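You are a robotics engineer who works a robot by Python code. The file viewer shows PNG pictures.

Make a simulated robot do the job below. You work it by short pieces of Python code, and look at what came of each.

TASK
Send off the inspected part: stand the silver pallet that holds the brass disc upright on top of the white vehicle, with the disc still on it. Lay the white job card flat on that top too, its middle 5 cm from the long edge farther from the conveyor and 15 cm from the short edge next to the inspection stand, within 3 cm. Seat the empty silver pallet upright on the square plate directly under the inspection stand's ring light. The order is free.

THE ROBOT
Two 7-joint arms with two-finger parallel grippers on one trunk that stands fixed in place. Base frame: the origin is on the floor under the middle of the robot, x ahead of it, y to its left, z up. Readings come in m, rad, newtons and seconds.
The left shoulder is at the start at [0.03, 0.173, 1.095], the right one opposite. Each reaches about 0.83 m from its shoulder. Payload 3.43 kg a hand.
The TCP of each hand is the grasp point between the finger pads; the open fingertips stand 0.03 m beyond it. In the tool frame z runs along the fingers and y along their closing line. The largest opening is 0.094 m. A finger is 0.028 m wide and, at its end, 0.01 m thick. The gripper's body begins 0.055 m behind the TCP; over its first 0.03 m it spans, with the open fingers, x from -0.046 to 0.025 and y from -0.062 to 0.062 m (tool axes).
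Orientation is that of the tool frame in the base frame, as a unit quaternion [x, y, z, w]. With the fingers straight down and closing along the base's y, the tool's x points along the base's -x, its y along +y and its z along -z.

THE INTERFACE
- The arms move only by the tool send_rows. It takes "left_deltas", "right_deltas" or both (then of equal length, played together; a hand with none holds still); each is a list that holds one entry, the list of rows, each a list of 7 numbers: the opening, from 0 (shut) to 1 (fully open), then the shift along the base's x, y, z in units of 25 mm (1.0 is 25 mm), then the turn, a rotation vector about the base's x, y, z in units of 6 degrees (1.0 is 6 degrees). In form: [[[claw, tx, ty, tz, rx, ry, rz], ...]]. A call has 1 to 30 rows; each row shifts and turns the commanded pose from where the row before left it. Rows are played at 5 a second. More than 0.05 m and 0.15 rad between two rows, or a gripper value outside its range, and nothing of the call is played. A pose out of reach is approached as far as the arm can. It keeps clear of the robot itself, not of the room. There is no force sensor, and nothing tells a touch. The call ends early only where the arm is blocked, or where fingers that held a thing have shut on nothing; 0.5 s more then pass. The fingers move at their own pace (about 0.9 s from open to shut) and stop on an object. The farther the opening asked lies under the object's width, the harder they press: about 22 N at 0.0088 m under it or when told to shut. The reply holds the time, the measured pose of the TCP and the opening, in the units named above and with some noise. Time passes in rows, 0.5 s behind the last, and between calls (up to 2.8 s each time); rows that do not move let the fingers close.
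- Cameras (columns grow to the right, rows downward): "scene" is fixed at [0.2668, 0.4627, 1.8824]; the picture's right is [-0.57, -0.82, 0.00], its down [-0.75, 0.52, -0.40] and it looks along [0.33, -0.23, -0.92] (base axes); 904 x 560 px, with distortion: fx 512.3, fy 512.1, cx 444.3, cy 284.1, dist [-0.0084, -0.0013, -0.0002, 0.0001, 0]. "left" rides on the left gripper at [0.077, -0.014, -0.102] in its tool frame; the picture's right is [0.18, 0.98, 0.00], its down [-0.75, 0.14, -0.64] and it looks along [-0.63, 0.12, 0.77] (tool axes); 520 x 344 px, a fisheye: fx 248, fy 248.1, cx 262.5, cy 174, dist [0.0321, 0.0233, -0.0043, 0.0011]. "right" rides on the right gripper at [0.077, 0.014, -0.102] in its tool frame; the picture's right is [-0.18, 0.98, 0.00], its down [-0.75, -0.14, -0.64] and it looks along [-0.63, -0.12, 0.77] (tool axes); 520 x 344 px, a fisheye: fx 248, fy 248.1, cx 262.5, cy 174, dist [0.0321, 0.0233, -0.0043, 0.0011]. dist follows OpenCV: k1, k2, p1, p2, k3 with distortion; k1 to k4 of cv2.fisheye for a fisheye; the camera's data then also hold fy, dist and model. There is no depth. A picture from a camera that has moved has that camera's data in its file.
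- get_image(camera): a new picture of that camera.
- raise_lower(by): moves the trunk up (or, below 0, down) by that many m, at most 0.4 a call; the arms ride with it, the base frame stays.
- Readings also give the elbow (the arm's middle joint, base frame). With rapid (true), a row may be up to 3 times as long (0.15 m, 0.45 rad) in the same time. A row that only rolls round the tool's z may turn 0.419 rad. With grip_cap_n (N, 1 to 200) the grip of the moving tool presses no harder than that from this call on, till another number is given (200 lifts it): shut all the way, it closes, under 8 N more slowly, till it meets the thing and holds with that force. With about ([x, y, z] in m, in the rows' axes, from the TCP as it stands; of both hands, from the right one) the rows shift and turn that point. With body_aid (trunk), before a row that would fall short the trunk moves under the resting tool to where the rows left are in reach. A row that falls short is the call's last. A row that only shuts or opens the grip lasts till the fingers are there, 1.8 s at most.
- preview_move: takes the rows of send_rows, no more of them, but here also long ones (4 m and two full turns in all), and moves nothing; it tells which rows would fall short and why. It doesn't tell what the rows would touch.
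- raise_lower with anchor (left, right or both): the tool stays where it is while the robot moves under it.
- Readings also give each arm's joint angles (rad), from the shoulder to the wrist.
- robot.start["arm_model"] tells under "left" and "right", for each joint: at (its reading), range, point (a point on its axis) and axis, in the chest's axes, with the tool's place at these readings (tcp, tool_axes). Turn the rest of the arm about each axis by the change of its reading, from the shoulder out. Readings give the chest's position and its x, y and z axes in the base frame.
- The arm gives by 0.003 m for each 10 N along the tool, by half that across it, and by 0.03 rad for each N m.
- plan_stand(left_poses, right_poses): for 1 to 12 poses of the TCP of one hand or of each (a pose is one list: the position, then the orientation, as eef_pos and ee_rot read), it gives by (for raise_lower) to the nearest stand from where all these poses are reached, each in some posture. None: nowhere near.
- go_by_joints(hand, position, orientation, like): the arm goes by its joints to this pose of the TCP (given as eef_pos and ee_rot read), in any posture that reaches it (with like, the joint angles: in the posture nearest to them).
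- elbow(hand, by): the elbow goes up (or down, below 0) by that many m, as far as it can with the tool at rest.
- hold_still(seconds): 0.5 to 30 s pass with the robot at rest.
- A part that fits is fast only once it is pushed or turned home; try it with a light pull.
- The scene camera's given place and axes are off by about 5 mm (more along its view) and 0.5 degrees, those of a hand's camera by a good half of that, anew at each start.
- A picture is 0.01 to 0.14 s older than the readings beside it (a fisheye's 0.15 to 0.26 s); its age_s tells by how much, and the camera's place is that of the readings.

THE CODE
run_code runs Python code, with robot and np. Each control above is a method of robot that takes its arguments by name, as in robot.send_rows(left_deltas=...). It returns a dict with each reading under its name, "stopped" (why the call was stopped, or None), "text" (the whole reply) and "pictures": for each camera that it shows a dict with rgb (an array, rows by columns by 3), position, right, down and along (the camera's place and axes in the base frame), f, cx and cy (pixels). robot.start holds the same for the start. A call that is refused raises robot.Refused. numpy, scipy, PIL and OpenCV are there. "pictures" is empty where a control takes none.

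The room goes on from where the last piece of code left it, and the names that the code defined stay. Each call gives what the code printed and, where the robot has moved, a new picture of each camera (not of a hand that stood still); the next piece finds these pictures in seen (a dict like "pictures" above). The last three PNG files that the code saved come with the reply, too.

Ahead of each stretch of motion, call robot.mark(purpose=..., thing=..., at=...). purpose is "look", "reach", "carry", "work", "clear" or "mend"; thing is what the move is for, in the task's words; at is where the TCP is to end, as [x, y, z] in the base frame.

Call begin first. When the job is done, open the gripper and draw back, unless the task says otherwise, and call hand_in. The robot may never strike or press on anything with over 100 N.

Request:
begin()

```text
The code runs in /workdir/runs/start0.
clock: 0.0
left_eef_pos: [0.4014, 0.242, 1.1383]
left_ee_rot: [0.001, 1.0, 0.0, 0.0]
left_opening: 0.0941
left_joint angles: [-0.026, 0.133, 0.035, 1.754, -0.368, 1.295, 0.171]
left_elbow: [0.1104, 0.2766, 1.3901]
right_eef_pos: [0.5302, -0.1193, 1.1321]
right_ee_rot: [-0.001, 1.0, 0.0, 0.0]
right_opening: 0.094
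right_joint angles: [-0.209, 0.634, 0.091, 1.159, -0.391, 1.463, 0.351]
right_elbow: [0.2442, -0.2089, 1.3349]
trunk travel left (down, up): [-0.211, 0.199]
chest position: [0.0002, 0.0005, 1.0954]
chest axes: [[1.0, 0.0, 0.0], [0.0, 1.0, 0.0], [0.0, 0.0, 1.0]]
at 0 s; pictures: scene, right, left
```

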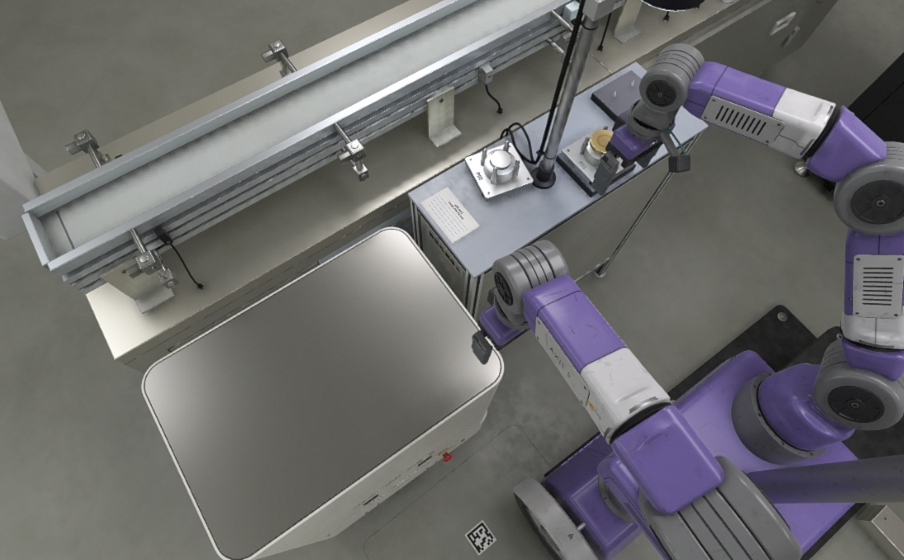

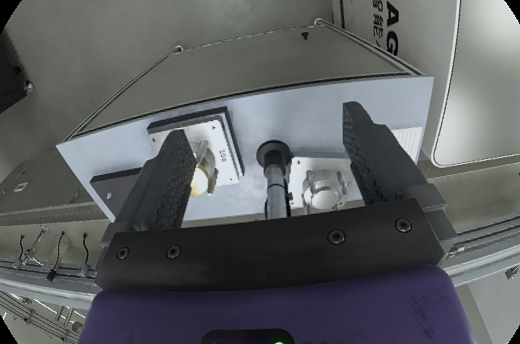

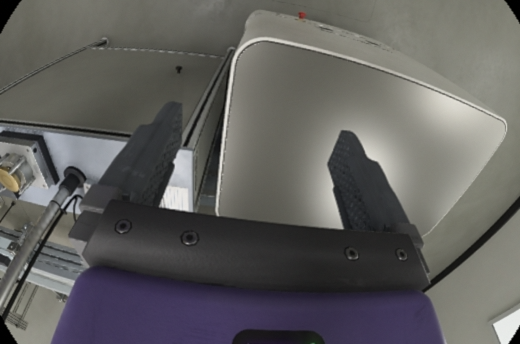

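```python
import cv2, pprint
from PIL import Image
S=robot.start
for k,v in S.items():
    if k not in('pictures','text'): print(k, v)
P=S['pictures']
for c in P:
    print(c,{k:v for k,v in P[c].items() if k!='rgb'})
def crop(img,x0,y0,x1,y1,s,name,grid=0):
    a=cv2.resize(np.ascontiguousarray(img[y0:y1,x0:x1]),None,fx=s,fy=s,interpolation=cv2.INTER_CUBIC)
    if grid:
        for x in range((x0//grid+1)*grid,x1,grid):
            X=int((x-x0+.5)*s); cv2.line(a,(X,0),(X,8),(255,0,0),1); cv2.putText(a,str(x),(X-12,20),0,0.4,(255,0,0),1)
        for y in range((y0//grid+1)*grid,y1,grid):
            Y=int((y-y0+.5)*s); cv2.line(a,(0,Y),(8,Y),(255,0,0),1); cv2.putText(a,str(y),(10,Y+4),0,0.4,(255,0,0),1)
    Image.fromarray(a).save(name); return a
crop(P['scene']['rgb'],400,0,740,290,4,'a.png',20)
crop(P['right']['rgb'],40,60,460,260,3,'b.png',20)
crop(P['left']['rgb'],0,0,520,344,2,'c.png',20)
```

```text
stopped None
clock 0.0
left_eef_pos [0.4014, 0.242, 1.1383]
left_ee_rot [0.001, 1.0, 0.0, 0.0]
left_opening 0.0941
left_joint angles [-0.026, 0.133, 0.035, 1.754, -0.368, 1.295, 0.171]
left_elbow [0.1104, 0.2766, 1.3901]
right_eef_pos [0.5302, -0.1193, 1.1321]
right_ee_rot [-0.001, 1.0, 0.0, 0.0]
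right_opening 0.094
right_joint angles [-0.209, 0.634, 0.091, 1.159, -0.391, 1.463, 0.351]
right_elbow [0.2442, -0.2089, 1.3349]
trunk travel left (down, up) [-0.211, 0.199]
chest position [0.0002, 0.0005, 1.0954]
chest axes [[1.0, 0.0, 0.0], [0.0, 1.0, 0.0], [0.0, 0.0, 1.0]]
arm_model {'left': {'at': [-0.02618, 0.13265, 0.03578, 1.75458, -0.36861, 1.29556, 0.17034], 'range': [[-2.25147, 2.25147], [-1.46608, 2.05949], [-2.56563, 2.56563], [0.03491, 2.56563], [-2.86234, 2.86234], [-2.00713, 2.00713], [-3.00197, 3.00197]], 'point': [[0.03, 0.1192, -0.1485], [0.03, 0.1734, 0.0], [0.0428, 0.206, 0.0902], [0.1077, 0.2783, 0.2969], [0.2091, 0.2739, 0.3029], [0.401, 0.2409, 0.2479], [0.401, 0.2409, 0.1779]], 'axis': [[0.0, 0.3429, 0.9394], [0.0262, 0.939, -0.3428], [-0.1322, -0.3366, -0.9323], [0.0616, 0.936, -0.3467], [-0.9485, 0.163, 0.2717], [0.1695, 0.9855, 0.0001], [-0.0002, -0.0001, 1.0]], 'slides': [False, False, False, False, False, False, False], 'tcp': [0.4011, 0.2409, 0.0429], 'tool_axes': [[-1.0, 0.0, -0.0002], [0.0, 1.0, 0.0001], [0.0002, 0.0001, -1.0]]}, 'right': {'at': [-0.20979, 0.63303, 0.09111, 1.1596, -0.3913, 1.46328, 0.35081], 'range': [[-2.25147, 2.25147], [-1.46608, 2.05949], [-2.56563, 2.56563], [0.03491, 2.56563], [-2.86234, 2.86234], [-2.00713, 2.00713], [-3.00197, 3.00197]], 'point': [[0.03, -0.1192, -0.1485], [0.03, -0.1734, 0.0], [0.086, -0.189, 0.0773], [0.2438, -0.2095, 0.2413], [0.3406, -0.1885, 0.2637], [0.5296, -0.1194, 0.242], [0.5296, -0.1194, 0.172]], 'axis': [[0.0, 0.3429, -0.9394], [-0.2083, 0.9188, 0.3354], [0.5787, -0.1607, 0.7996], [-0.2792, 0.8821, 0.3793], [0.9337, 0.3417, -0.1072], [-0.3436, 0.9391, 0.0001], [0.0, 0.0001, -1.0]], 'slides': [False, False, False, False, False, False, False], 'tcp': [0.5296, -0.1193, 0.037], 'tool_axes':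 [[-1.0, 0.0001, 0.0], [0.0001, 1.0, 0.0001], [0.0, 0.0001, -1.0]]}}
scene {'position': array([0.2668, 0.4627, 1.8824]), 'right': array([-0.5672, -0.8236,  0.    ]), 'down': array([-0.7545,  0.5196, -0.401 ]), 'along': array([ 0.3303, -0.2274, -0.9161]), 'f': 512.3, 'cx': 444.3, 'cy': 284.1, 'fy': 512.1, 'dist': array([-0.0084, -0.0013, -0.0002,  0.0001,  0.    ]), 'model': 'radial', 'age_s': 0.022}
right {'position': array([ 0.4507, -0.1042,  1.2336]), 'right': array([1.853e-01, 9.827e-01, 9.000e-04]), 'down': array([ 0.7537, -0.1427,  0.6416]), 'along': array([ 0.6305, -0.1182, -0.7671]), 'f': 248.0, 'cx': 262.5, 'cy': 174.0, 'fy': 248.1, 'dist': array([ 0.0321,  0.0233, -0.0043,  0.0011]), 'model': 'fisheye', 'age_s': 0.232}
left {'position': array([0.3219, 0.2257, 1.2379]), 'right': array([-1.850e-01,  9.827e-01, -4.000e-04]), 'down': array([0.7533, 0.1421, 0.6421]), 'along': array([ 0.6312,  0.1185, -0.7666]), 'f': 248.0, 'cx': 262.5, 'cy': 174.0, 'fy': 248.1, 'dist': array([ 0.0321,  0.0233, -0.0043,  0.0011]), 'model': 'fisheye', 'age_s': 0.184}
at 0 s; pictures: a.png, b.png, c.png
```

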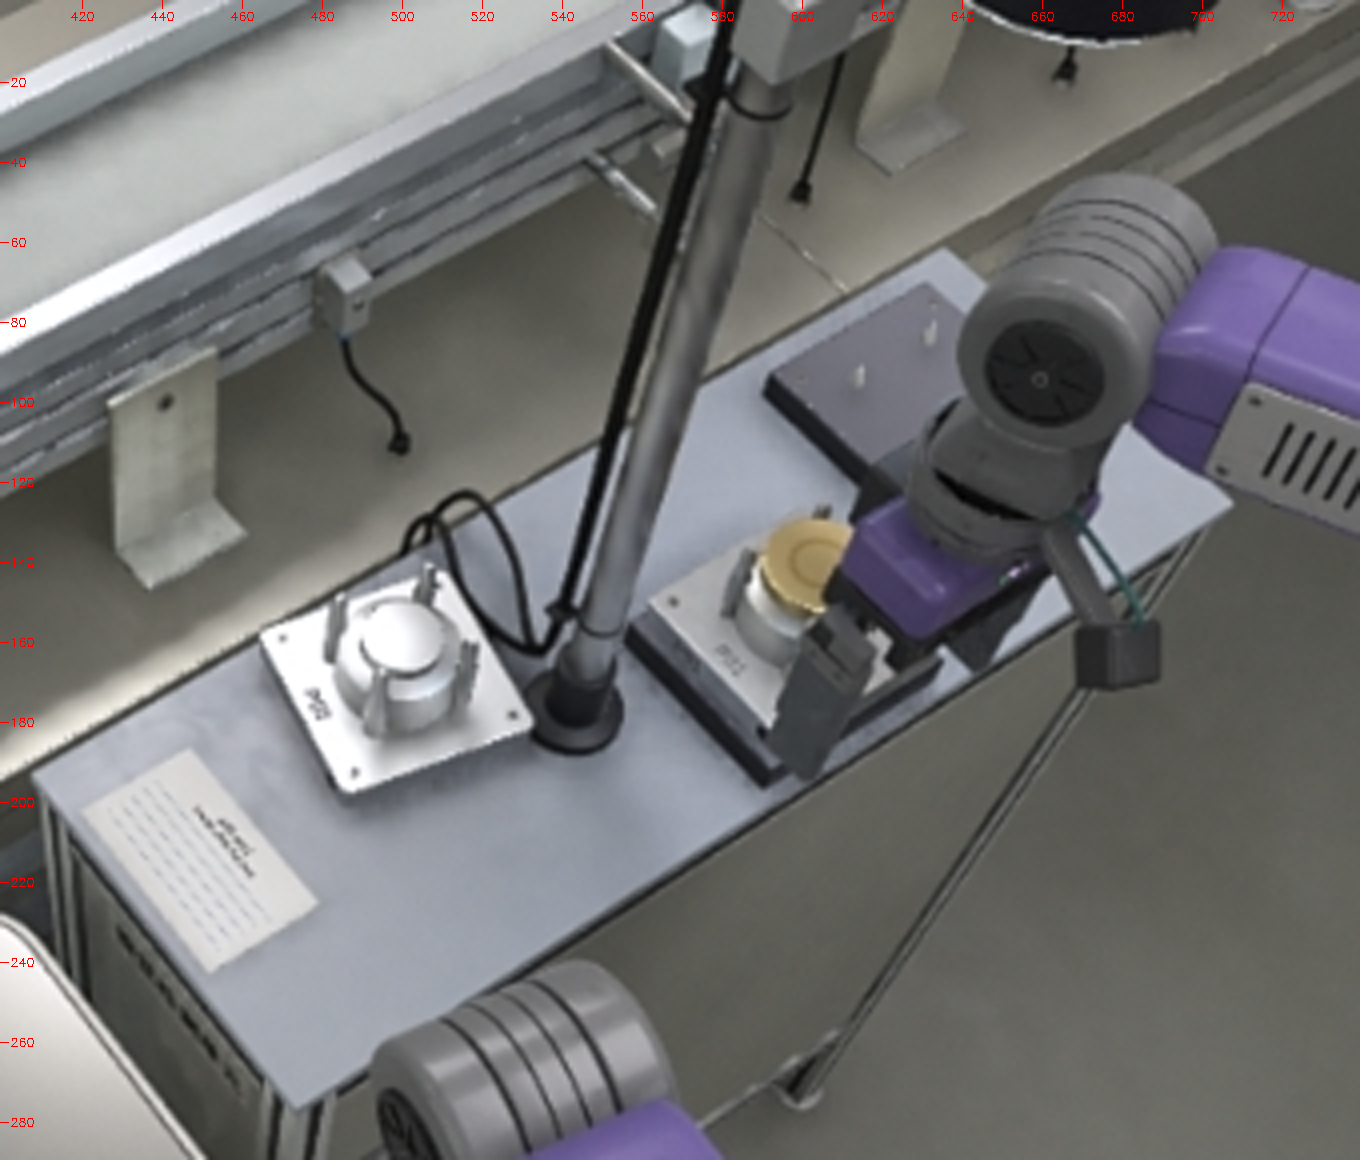

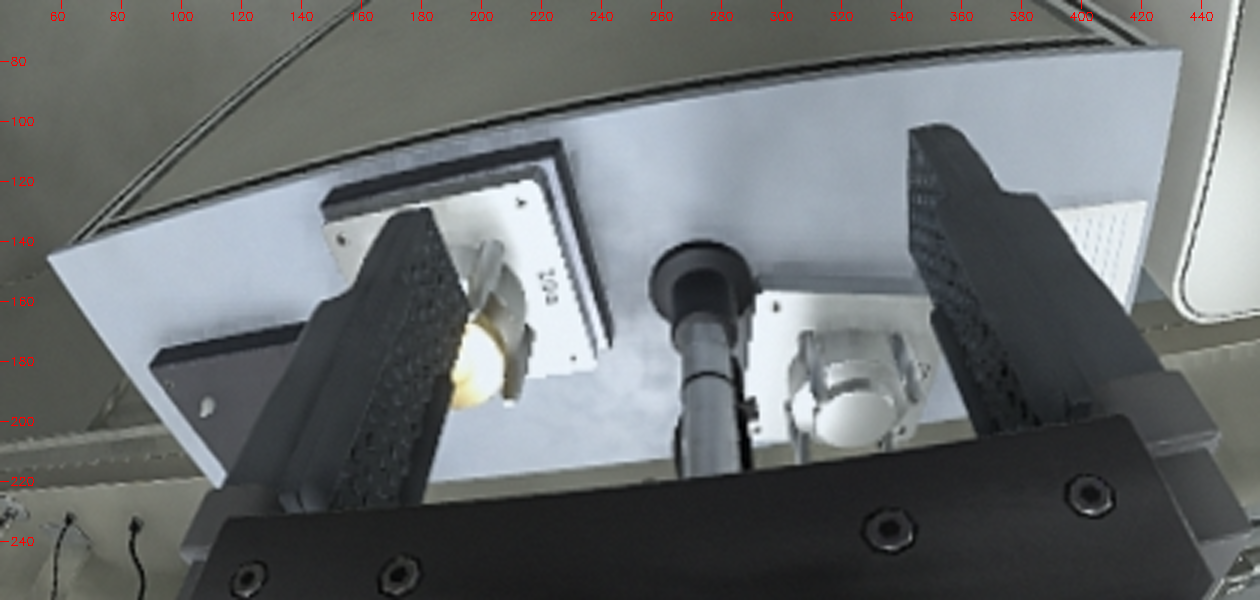

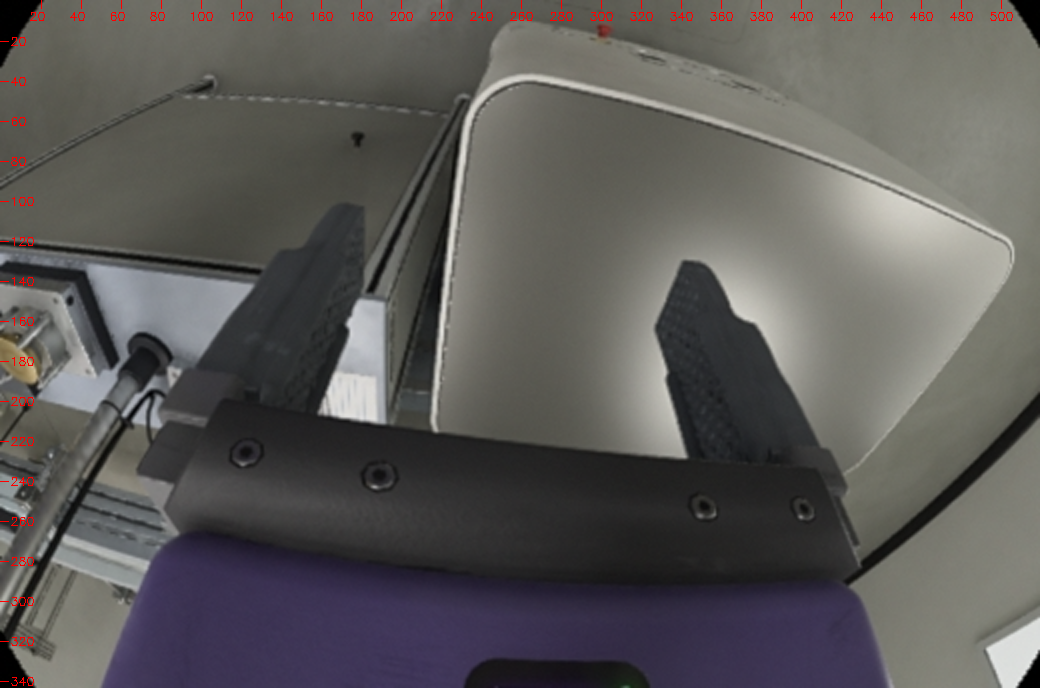

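```python
from scipy.spatial.transform import Rotation as Rot
from scipy.optimize import least_squares
np.set_printoptions(precision=4,suppress=True,linewidth=160)
def KM(c): return np.array([[c['f'],0,c['cx']],[0,c['fy'],c['cy']],[0,0,1.]])
def RM(c): return np.stack([c['right'],c['down'],c['along']],1)
def ray(c,uv):
    p=np.array(uv,float).reshape(1,1,2)
    if c['model']=='fisheye': q=cv2.fisheye.undistortPoints(p,KM(c),np.array(c['dist'],float))
    else: q=cv2.undistortPoints(p,KM(c),np.array(c['dist'],float))
    d=RM(c)@np.array([q[0,0,0],q[0,0,1],1]); return np.array(c['position']),d/np.linalg.norm(d)
def proj(c,X):
    X=np.atleast_2d(X).astype(float); Y=(X-c['position'])@RM(c)
    if c['model']=='fisheye':
        r=np.hypot(Y[:,0],Y[:,1]); th=np.arctan2(r,Y[:,2]); k=c['dist']
        td=th*(1+k[0]*th**2+k[1]*th**4+k[2]*th**6+k[3]*th**8)
        return np.stack([c['f']*td*Y[:,0]/r+c['cx'],c['fy']*td*Y[:,1]/r+c['cy']],1)
    return cv2.projectPoints(Y,np.zeros(3),np.zeros(3),KM(c),np.array(c['dist'],float))[0].reshape(-1,2)
def onz(c,uv,z):
    o,d=ray(c,uv); return o+d*(z-o[2])/d[2]
def tri(*obs):
    A=np.zeros((3,3));b=np.zeros(3);rs=[]
    for c,uv in obs:
        o,d=ray(c,uv);M=np.eye(3)-np.outer(d,d);A+=M;b+=M@o;rs.append((o,M))
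    X=np.linalg.solve(A,b); return X,[round(float(np.linalg.norm(M@(X-o))),4) for o,M in rs]
def avg(cam,n=8):
    ims=[robot.get_image(camera=cam)['pictures'][cam] for _ in range(n)]
    c=dict(ims[-1]); c['rgb']=np.mean([i['rgb'] for i in ims],0).round().astype(np.uint8)
    for k in ('position','right','down','along'): c[k]=np.mean([i[k] for i in ims],0)
    return c
s0=avg('scene');r0=avg('right');l0=avg('left')
print(s0['position'],r0['position'],l0['position'])
crop(s0['rgb'],400,130,560,290,7,'a.png',10)
crop(s0['rgb'],540,50,720,210,7,'b.png',10)
crop(r0['rgb'],250,60,460,230,6,'c.png',10)
print(tri((s0,(474.5,276)),(r0,(433,76)),(l0,(191,149))))
print(tri((s0,(707.5,125)),(r0,(55.5,145))))
print(tri((s0,(452,242)),(r0,(421,126.5)),(l0,(187,187))))
print(robot.get_image(camera='scene')['text'])
```

```text
[0.2668 0.4627 1.8824] [ 0.4507 -0.1042  1.2336] [0.3219 0.2257 1.2379]
(array([0.5939, 0.1489, 0.8792]), [0.0128, 0.006, 0.0097])
(array([ 0.5904, -0.5442,  0.9013]), [0.0144, 0.0144])
(array([0.6912, 0.1411, 0.8774]), [0.0114, 0.0067, 0.0093])
taken
at 0 s; pictures: a.png, b.png, c.png
```

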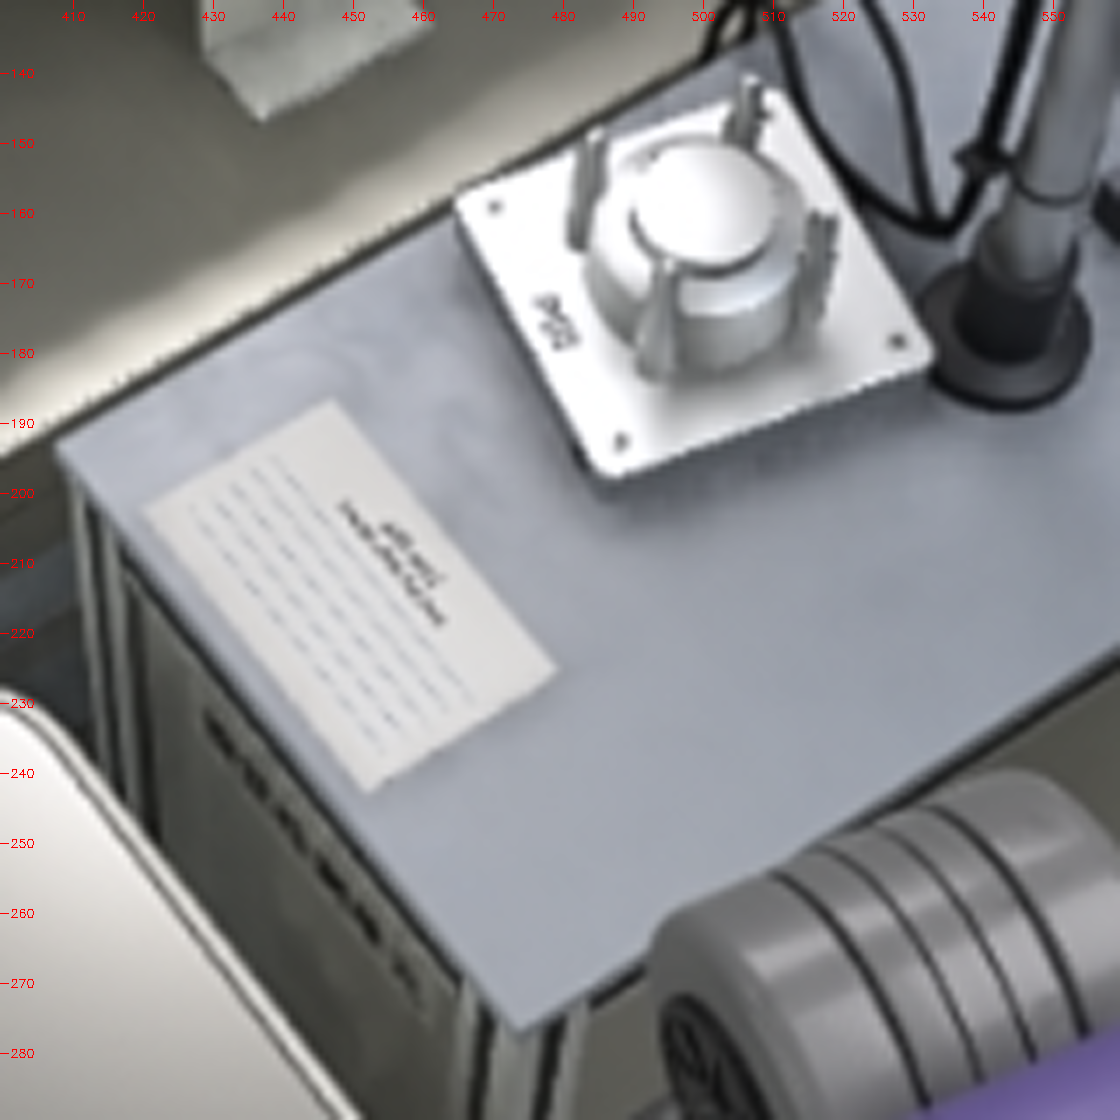

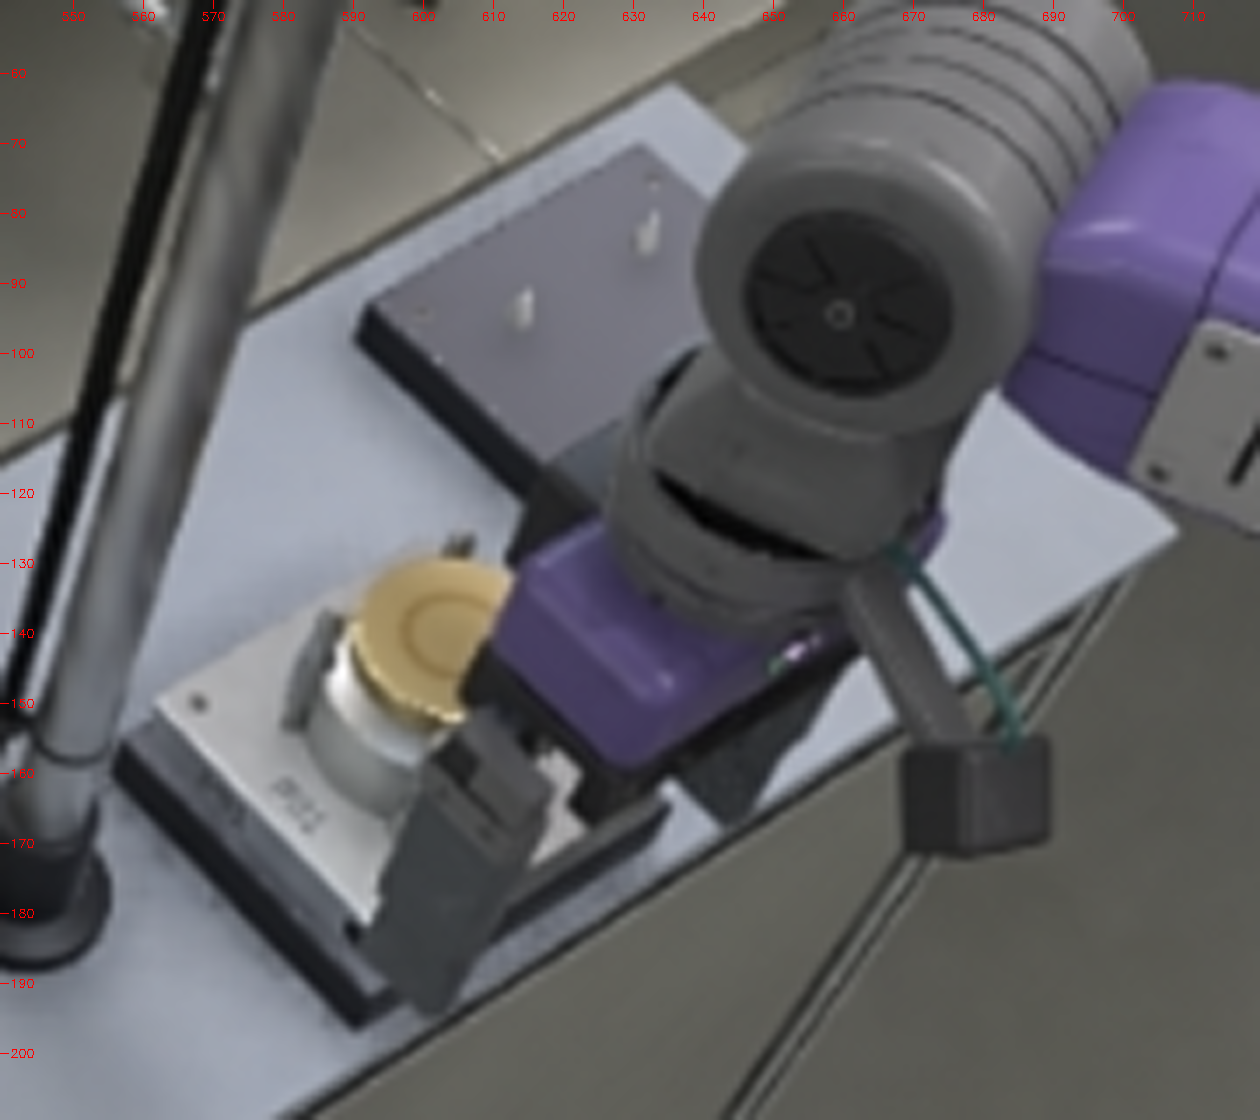

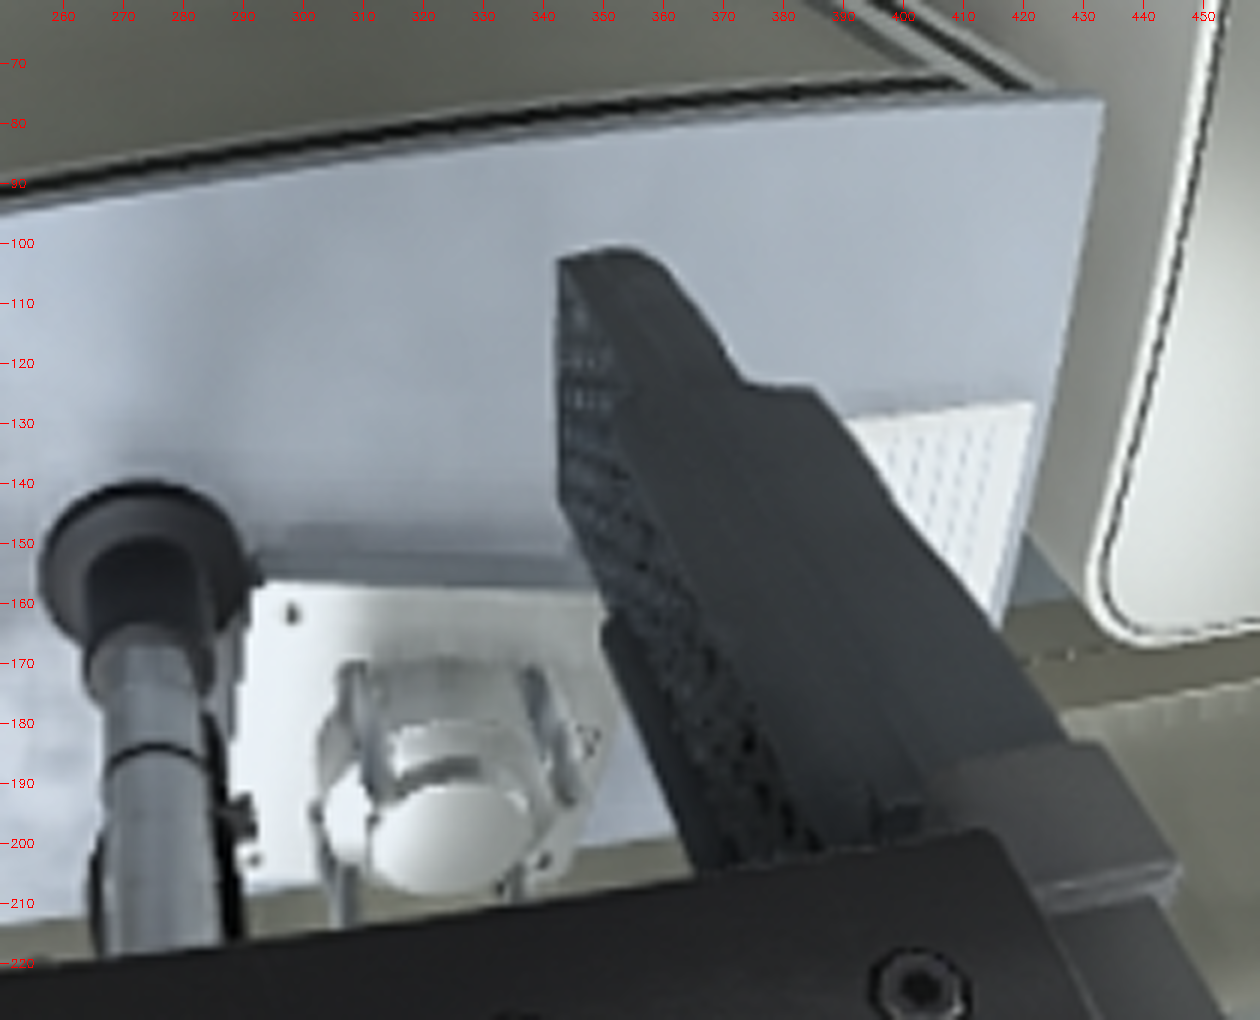

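```python
crop(r0['rgb'],40,90,260,230,6,'a.png',10)
crop(l0['rgb'],0,110,220,260,6,'b.png',10)
crop(s0['rgb'],540,0,740,70,6,'c.png',10)
```

```text
at 0 s; pictures: a.png, b.png, c.png
```

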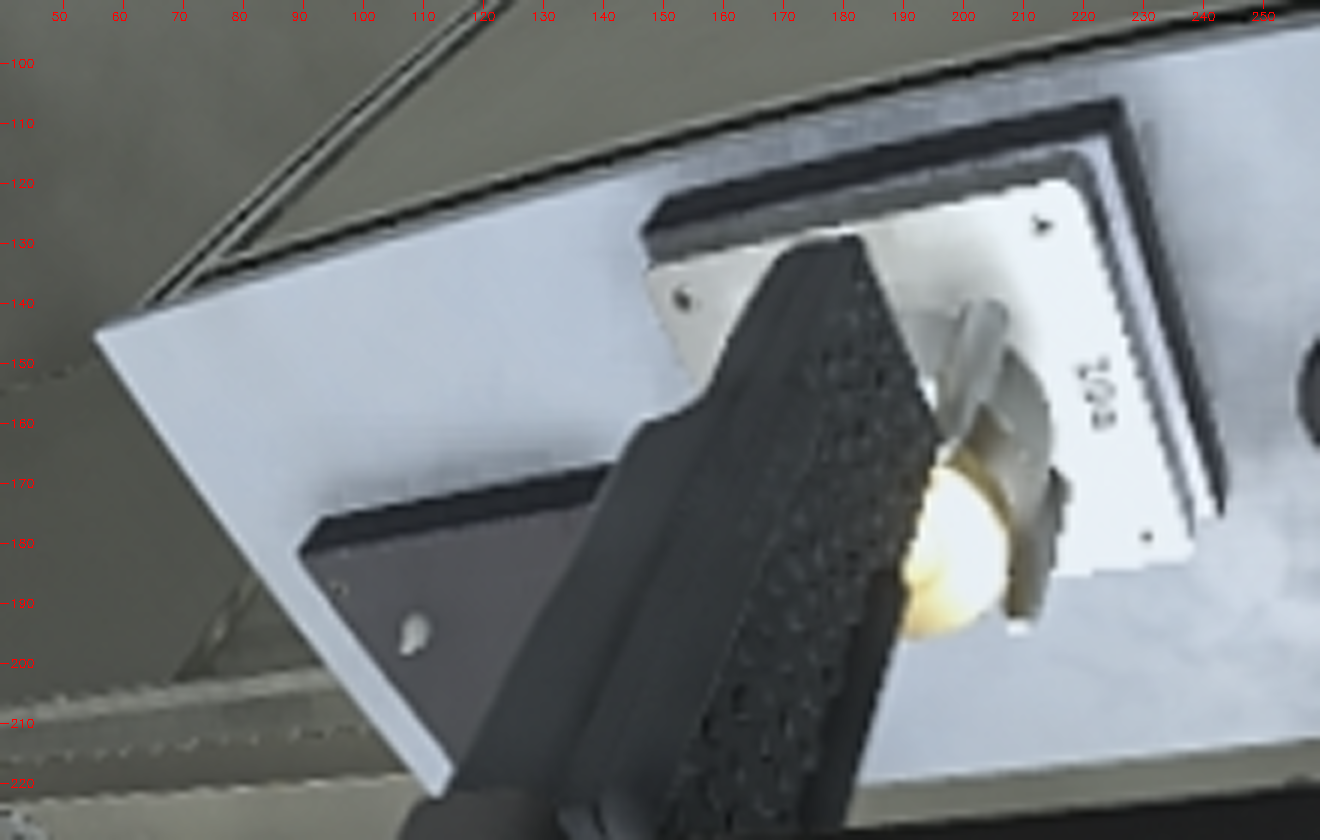

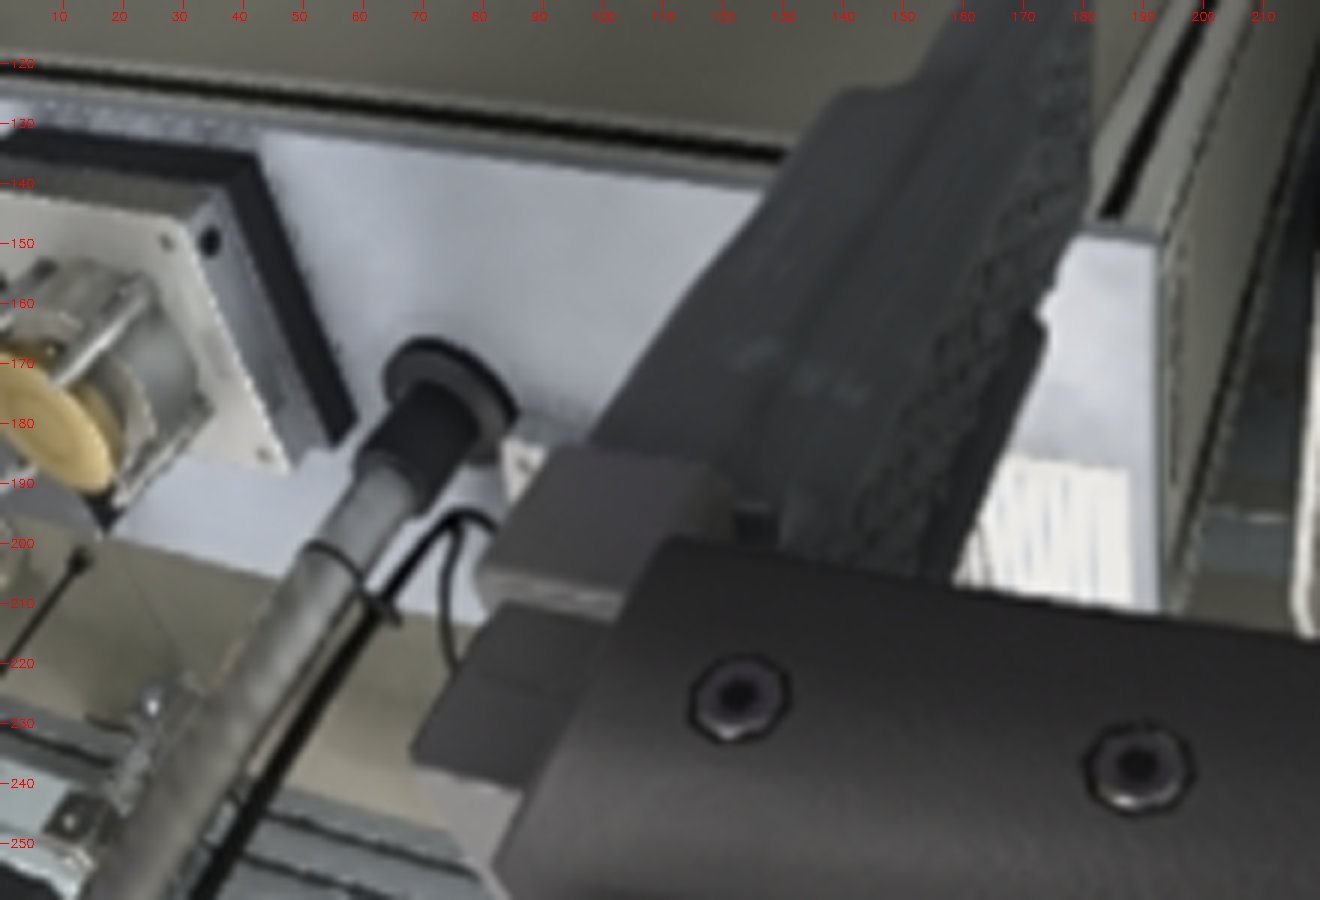

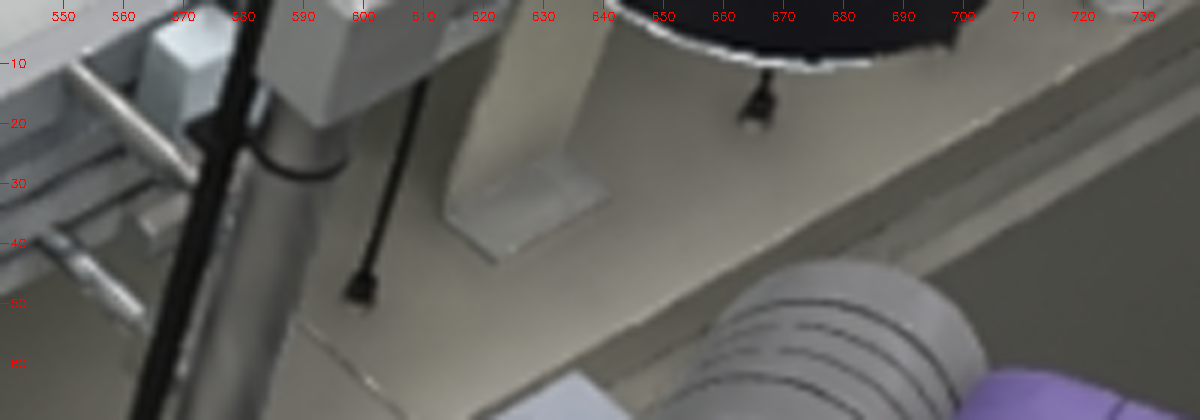

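```python
crop(r0['rgb'],150,0,520,100,4,'a.png',10)
crop(l0['rgb'],80,0,400,110,4,'b.png',10)
crop(s0['rgb'],400,220,660,480,5,'c.png',10)
```

```text
at 0 s; pictures: a.png, b.png, c.png
```

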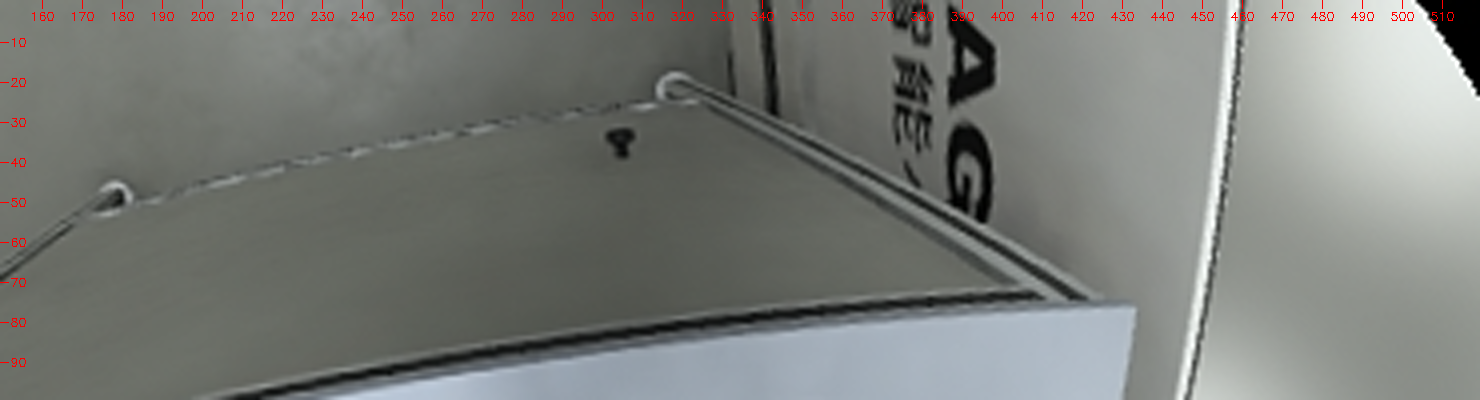

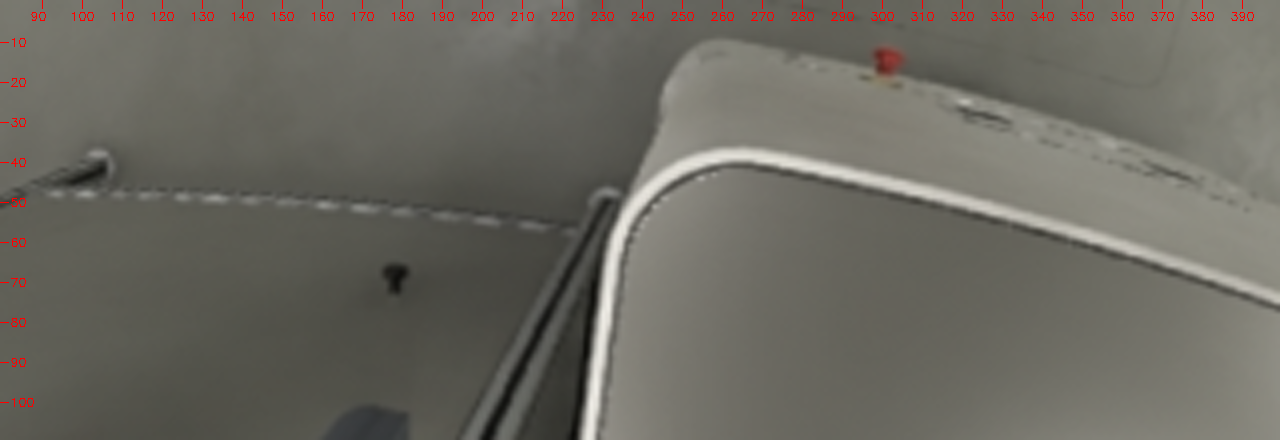

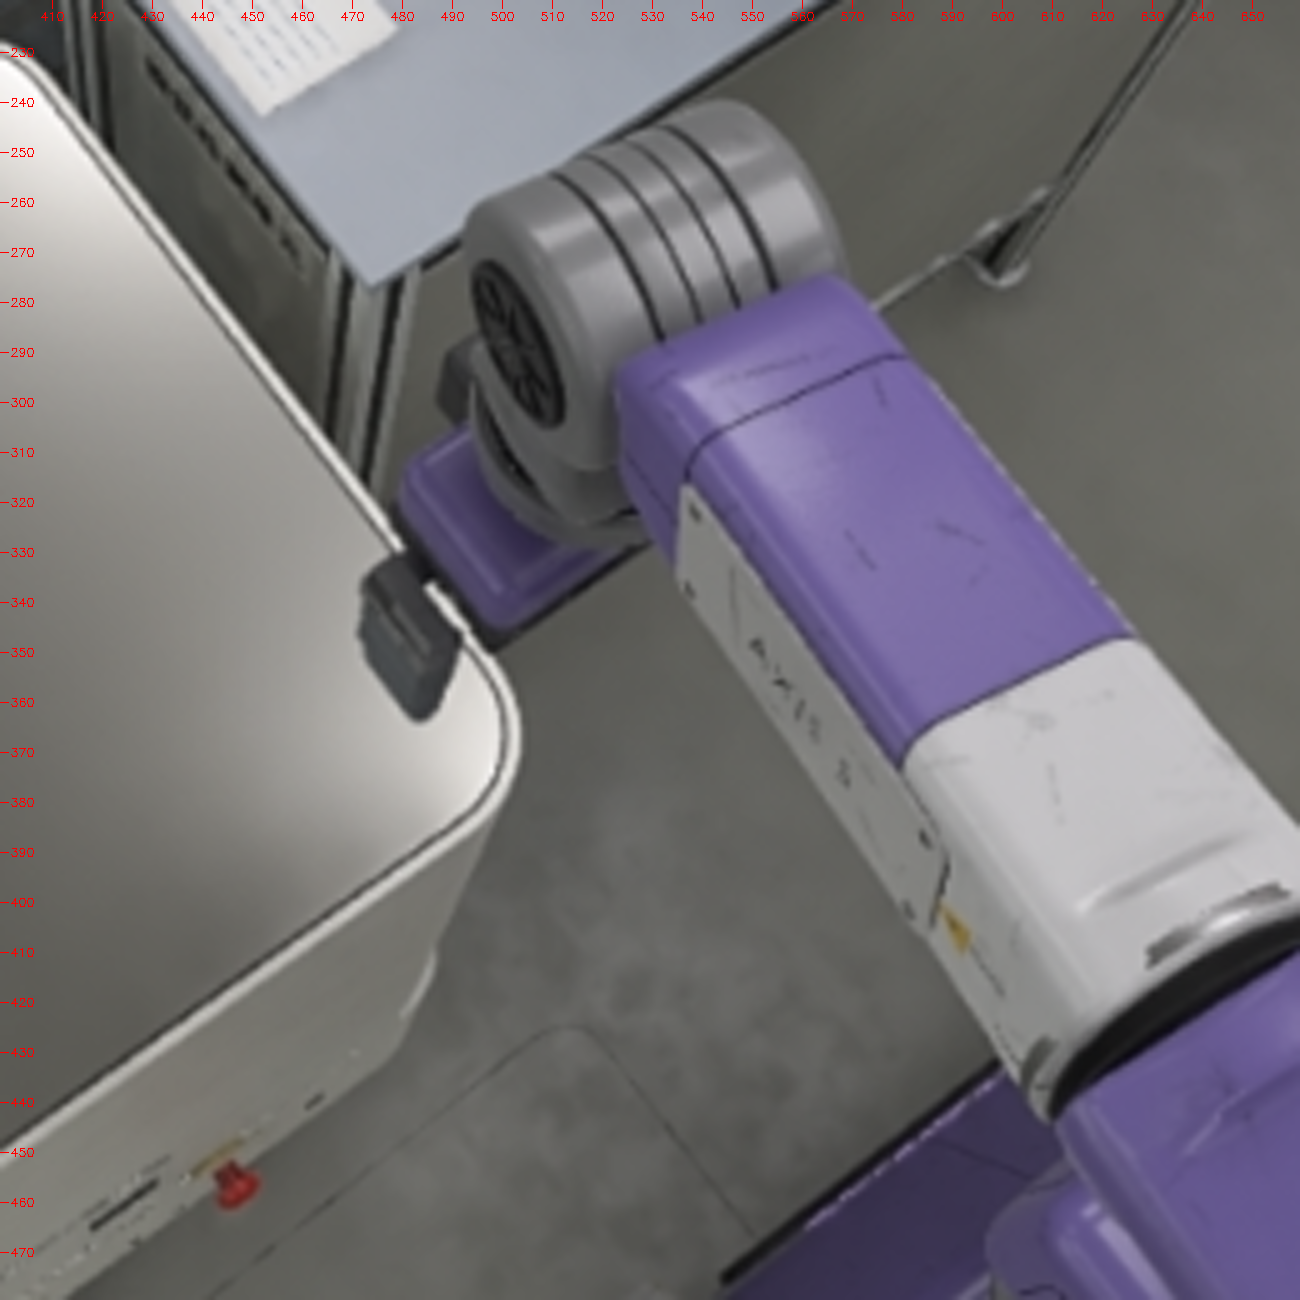

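```python
V={'s0':('scene',s0),'r0':('right',r0),'l0':('left',l0)}
OBS={
'tNL':{'s0':(473.6,276.0),'r0':(433.5,76.3),'l0':(192.3,150.0)},
'tNR':{'s0':(707.9,125.2),'r0':(55.3,145.2)},
'cNL':{'s0':(451.9,243.1),'r0':(421.7,126.5),'l0':(187.5,187.3)},
'eNR':{'s0':(527.6,178.4),'r0':(298.2,161.7),'l0':(86.8,187.0)},
'eFL':{'s0':(470.2,159.1),'r0':(340.3,203.0)},
'eFR':{'s0':(508.8,145.5),'r0':(291.8,202.7)},
'pFL':{'s0':(567.8,149.9),'r0':(230.7,179.0),'l0':(43.5,185.2)},
'pNL':{'r0':(213.3,126.8),'l0':(27.3,149.8)},
'pside':{'s0':(589.9,182.6),'l0':(34.3,149.7)},
'bNL':{'s0':(590.6,196.6),'r0':(226.2,105.7),'l0':(42.3,135.0)},
'bFL':{'s0':(555.5,159.8),'r0':(244,169.5),'l0':(59.2,178.7)},
'pin2':{'s0':(632.8,79.8),'r0':(107,198.2)},
'footR':{'s0':(599.3,272.6),'r0':(178,48.8),'l0':(104,40.5)},
'knob':{'r0':(304.5,33.5),'l0':(178.3,67.5)},
'footL':{'r0':(318,21.5),'l0':(231,50)},
'red':{'s0':(446.7,457.5),'l0':(301.5,14)},
'plug':{'s0':(599.6,47.8),'l0':(12.5,202.8)},
}
CAL={k:np.zeros(6) for k in('scene','right','left')}
def cor(c,cam,p=None):
    p=CAL[cam] if p is None else p
    R=RM(c);u,_,vt=np.linalg.svd(R);R=u@vt
    d=dict(c);d['position']=c['position']+R@p[:3];R2=R@Rot.from_rotvec(p[3:]).as_matrix()
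    d['right'],d['down'],d['along']=R2.T;return d
def BA(extra=None,show=True):
    names=list(OBS);cams=['scene','right','left']
    x0=np.concatenate([np.zeros(18)]+[tri(*[(V[v][1],uv) for v,uv in OBS[n].items()])[0] for n in names])
    sig=np.array([.005,.005,.008]+[.0087]*3+([.003]*3+[.005]*3)*2)
    def f(x,det=False):
        C={v:cor(c,cam,x[6*cams.index(cam):][:6]) for v,(cam,c) in V.items()}
        X=dict(zip(names,x[18:].reshape(-1,3)));r=[x[:18]/sig]
        for n in names:
            e=[(proj(C[v],X[n])[0]-uv) for v,uv in OBS[n].items()]
            if det: print(n,X[n],np.round(np.ravel(e),1))
            r+= [a/0.5 for a in e]
        if extra: r.append(np.array(extra(X,C)))
        return np.concatenate(r)
    s=least_squares(f,x0,loss='soft_l1',f_scale=2,x_scale=0.01)
    for i,k in enumerate(cams): CAL[k]=s.x[6*i:6*i+6]; print(k,CAL[k])
    if show:f(s.x,True)
    return dict(zip(names,s.x[18:].reshape(-1,3)))
def ex(X,C):
    z=X['tNL'][2]
    return [(X[n][2]-z)/.001 for n in('tNR','cNL','bNL','bFL')]+[(X['eNR'][2]-X[n][2])/.0005 for n in('eFL','eFR')]+[(X['pFL'][2]-X['pNL'][2])/.0005,(X['footR'][2]-.008)/.006,(X['footL'][2]-.008)/.006]
X=BA(ex)
sc,rc,lc=cor(s0,'scene'),cor(r0,'right'),cor(l0,'left')
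zt=X['tNL'][2]
print('table',[onz(sc,u,zt) for u in[(407.5,193.1),(635.6,61.4)]])
print('card',[onz(sc,u,zt) for u in[(451.9,243.1),(479.4,225.1),(446.9,186.2),(419.6,202.5)]])
print('e',[onz(sc,u,X['eNR'][2]) for u in[(488.2,192.5)]])
print('p',onz(rc,(153.2,139.3),X['pNL'][2]))
```

```text
scene [ 0.0001  0.0079 -0.0003 -0.0049  0.0124  0.0071]
right [-0.0027 -0.0004  0.0013  0.0016  0.0047 -0.0044]
left [ 0.001   0.0026  0.     -0.0005  0.002   0.006 ]
tNL [0.5861 0.1496 0.8826] [ 0.2  0.4  0.3  0.1 -0.4  0.4]
tNR [ 0.584  -0.5675  0.8825] [-0.4  0.1 -0.5  0. ]
cNL [0.679  0.141  0.8829] [-0.1 -0.4 -0.2 -0.4  0.3  0.1]
eNR [ 0.707  -0.092   0.9013] [ 0.1  0.  -0.   0.1  0.1 -0.1]
eFL [ 0.8253 -0.0159  0.9013] [0.1 0.1 0.1 0.2]
eFR [ 0.8044 -0.1131  0.9013] [-0.1  0.3 -0.2  0.2]
pFL [ 0.7068 -0.2067  0.9213] [-0.  -0.2  0.1 -0.1 -0.1 -0. ]
pNL [ 0.6067 -0.2065  0.9214] [ 0.1  0.2 -0.1 -0.4]
pside [ 0.6118 -0.1938  0.9135] [0.3 0.  0.2 0.2]
bNL [ 0.594  -0.189   0.8829] [-0.4  0.1 -0.1  0.1 -0.1 -0.3]
bFL [ 0.7195 -0.1898  0.8828] [-0.3 -0.1 -0.3 -0.6  0.1  0.5]
pin2 [ 0.8854 -0.6832  0.7188] [ 1.1 -0.4  7.8 -0.3]
footR [ 0.5948 -0.5525  0.0088] [-0.2  0.1 -0.1  0.1 -0.1 -0.1]
knob [ 0.5749 -0.0005  0.4546] [ 0.1  0.1 -0.  -0.2]
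footL [0.5955 0.1297 0.0094] [-0.1  0.1  0.2 -0. ]
red [0.3532 0.3762 0.3019] [ 0.   0.1 -0.   0.1]
plug [ 0.9791 -0.5943  0.8109] [-0. -0. -0. -0.]
table [array([0.842 , 0.1495, 0.8826]), array([ 0.8405, -0.5686,  0.8826])]
card [array([0.6782, 0.1413, 0.8826]), array([0.68  , 0.0646, 0.8826]), array([0.8057, 0.0644, 0.8826]), array([0.8052, 0.1409, 0.8826])]
e [array([0.7283, 0.0053, 0.9013])]
p [ 0.6065 -0.3069  0.9214]
at 0 s; pictures: none, as the robot has not moved
```

```python
del OBS['pin2']
X=BA(ex)
sc,rc,lc=cor(s0,'scene'),cor(r0,'right'),cor(l0,'left')
zt=X['tNL'][2]
print('pole base',onz(sc,(543,177.5),zt+.004),onz(rc,(273.5,155),zt+.004))
print('plate2',[onz(sc,u,zt+.02) for u in[(592.5,92.5),(631,69.8),(614,96),(632,85)]],[onz(rc,u,zt+.02) for u in[(89.5,181.5),(109,194)]])
for z in(1.1,1.2,1.25,1.3,1.35,1.4):
    print(z,proj(sc,[[.6567,-.2567,z],[.77,-.48,z],[.69,-.135,z]]).ravel())
crop(s0['rgb'],120,210,520,560,3,'a.png',20)
crop(l0['rgb'],200,20,520,260,4,'b.png',20)
crop(r0['rgb'],400,0,520,200,5,'c.png',10)
```

```text
scene [ 0.0021  0.0058  0.0007 -0.0064  0.0111  0.0061]
right [-0.0011 -0.0006  0.0007  0.0001  0.0023 -0.0044]
left [ 0.0004  0.003   0.     -0.0006  0.0027  0.0055]
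tNL [0.5861 0.1494 0.8836] [ 0.1  0.4  0.3  0.  -0.4  0.4]
tNR [ 0.584  -0.5661  0.8836] [-0.   0.1 -0.   0.1]
cNL [0.6788 0.1409 0.8839] [-0.1 -0.4 -0.2 -0.5  0.2  0.1]
eNR [ 0.7069 -0.0915  0.9022] [ 0.1  0.  -0.   0.1  0.1 -0.1]
eFL [ 0.825  -0.0156  0.9021] [ 0.1 -0.   0.1  0.1]
eFR [ 0.8043 -0.1127  0.9022] [-0.1  0.2 -0.1  0.1]
pFL [ 0.7068 -0.2061  0.9221] [ 0.1 -0.3  0.2 -0.1 -0.1 -0. ]
pNL [ 0.6067 -0.2058  0.9221] [ 0.1  0.3 -0.  -0.5]
pside [ 0.6121 -0.1933  0.9142] [0.3 0.  0.2 0.2]
bNL [ 0.594  -0.1883  0.8839] [-0.3  0.2 -0.1  0.2 -0.1 -0.3]
bFL [ 0.7194 -0.1892  0.8837] [-0.2 -0.1 -0.3 -0.6  0.   0.6]
footR [ 0.5957 -0.553   0.0075] [ 0.1 -0.2  0.2  0.  -0.  -0.2]
knob [ 0.5756 -0.0007  0.4547] [ 0.1  0.1 -0.  -0.1]
footL [0.5967 0.1291 0.0085] [-0.1 -0.   0.1  0. ]
red [0.3531 0.376  0.3013] [-0. -0.  0. -0.]
plug [ 0.9778 -0.5908  0.8125] [0.1 0.  0.1 0. ]
pole base [ 0.6952 -0.1306  0.8876] [ 0.696  -0.1313  0.8876]
plate2 [array([ 0.8135, -0.3837,  0.9036]), array([ 0.8142, -0.5153,  0.9036]), array([ 0.7747, -0.4202,  0.9036]), array([ 0.7755, -0.4821,  0.9036])] [array([ 0.6761, -0.5135,  0.9036]), array([ 0.7167, -0.4849,  0.9036])]
1.1 [624.4542  97.5353 664.2683  18.609  566.6165 114.1346]
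1.2 [642.7494  57.0569 684.4345 -25.2651 579.4538  74.4751]
1.25 [653.313   33.6689 695.9147 -50.2643 586.8918  51.4835]
1.3 [665.0222   7.7295 708.5009 -77.6925 595.1593  25.9163]
1.35 [ 678.0702  -21.1949  722.3545 -107.9088  604.401    -2.6787]
1.4 [ 692.6938  -53.6382  737.6671 -141.3426  614.7964  -34.8633]
at 0 s; pictures: a.png, b.png, c.png
```

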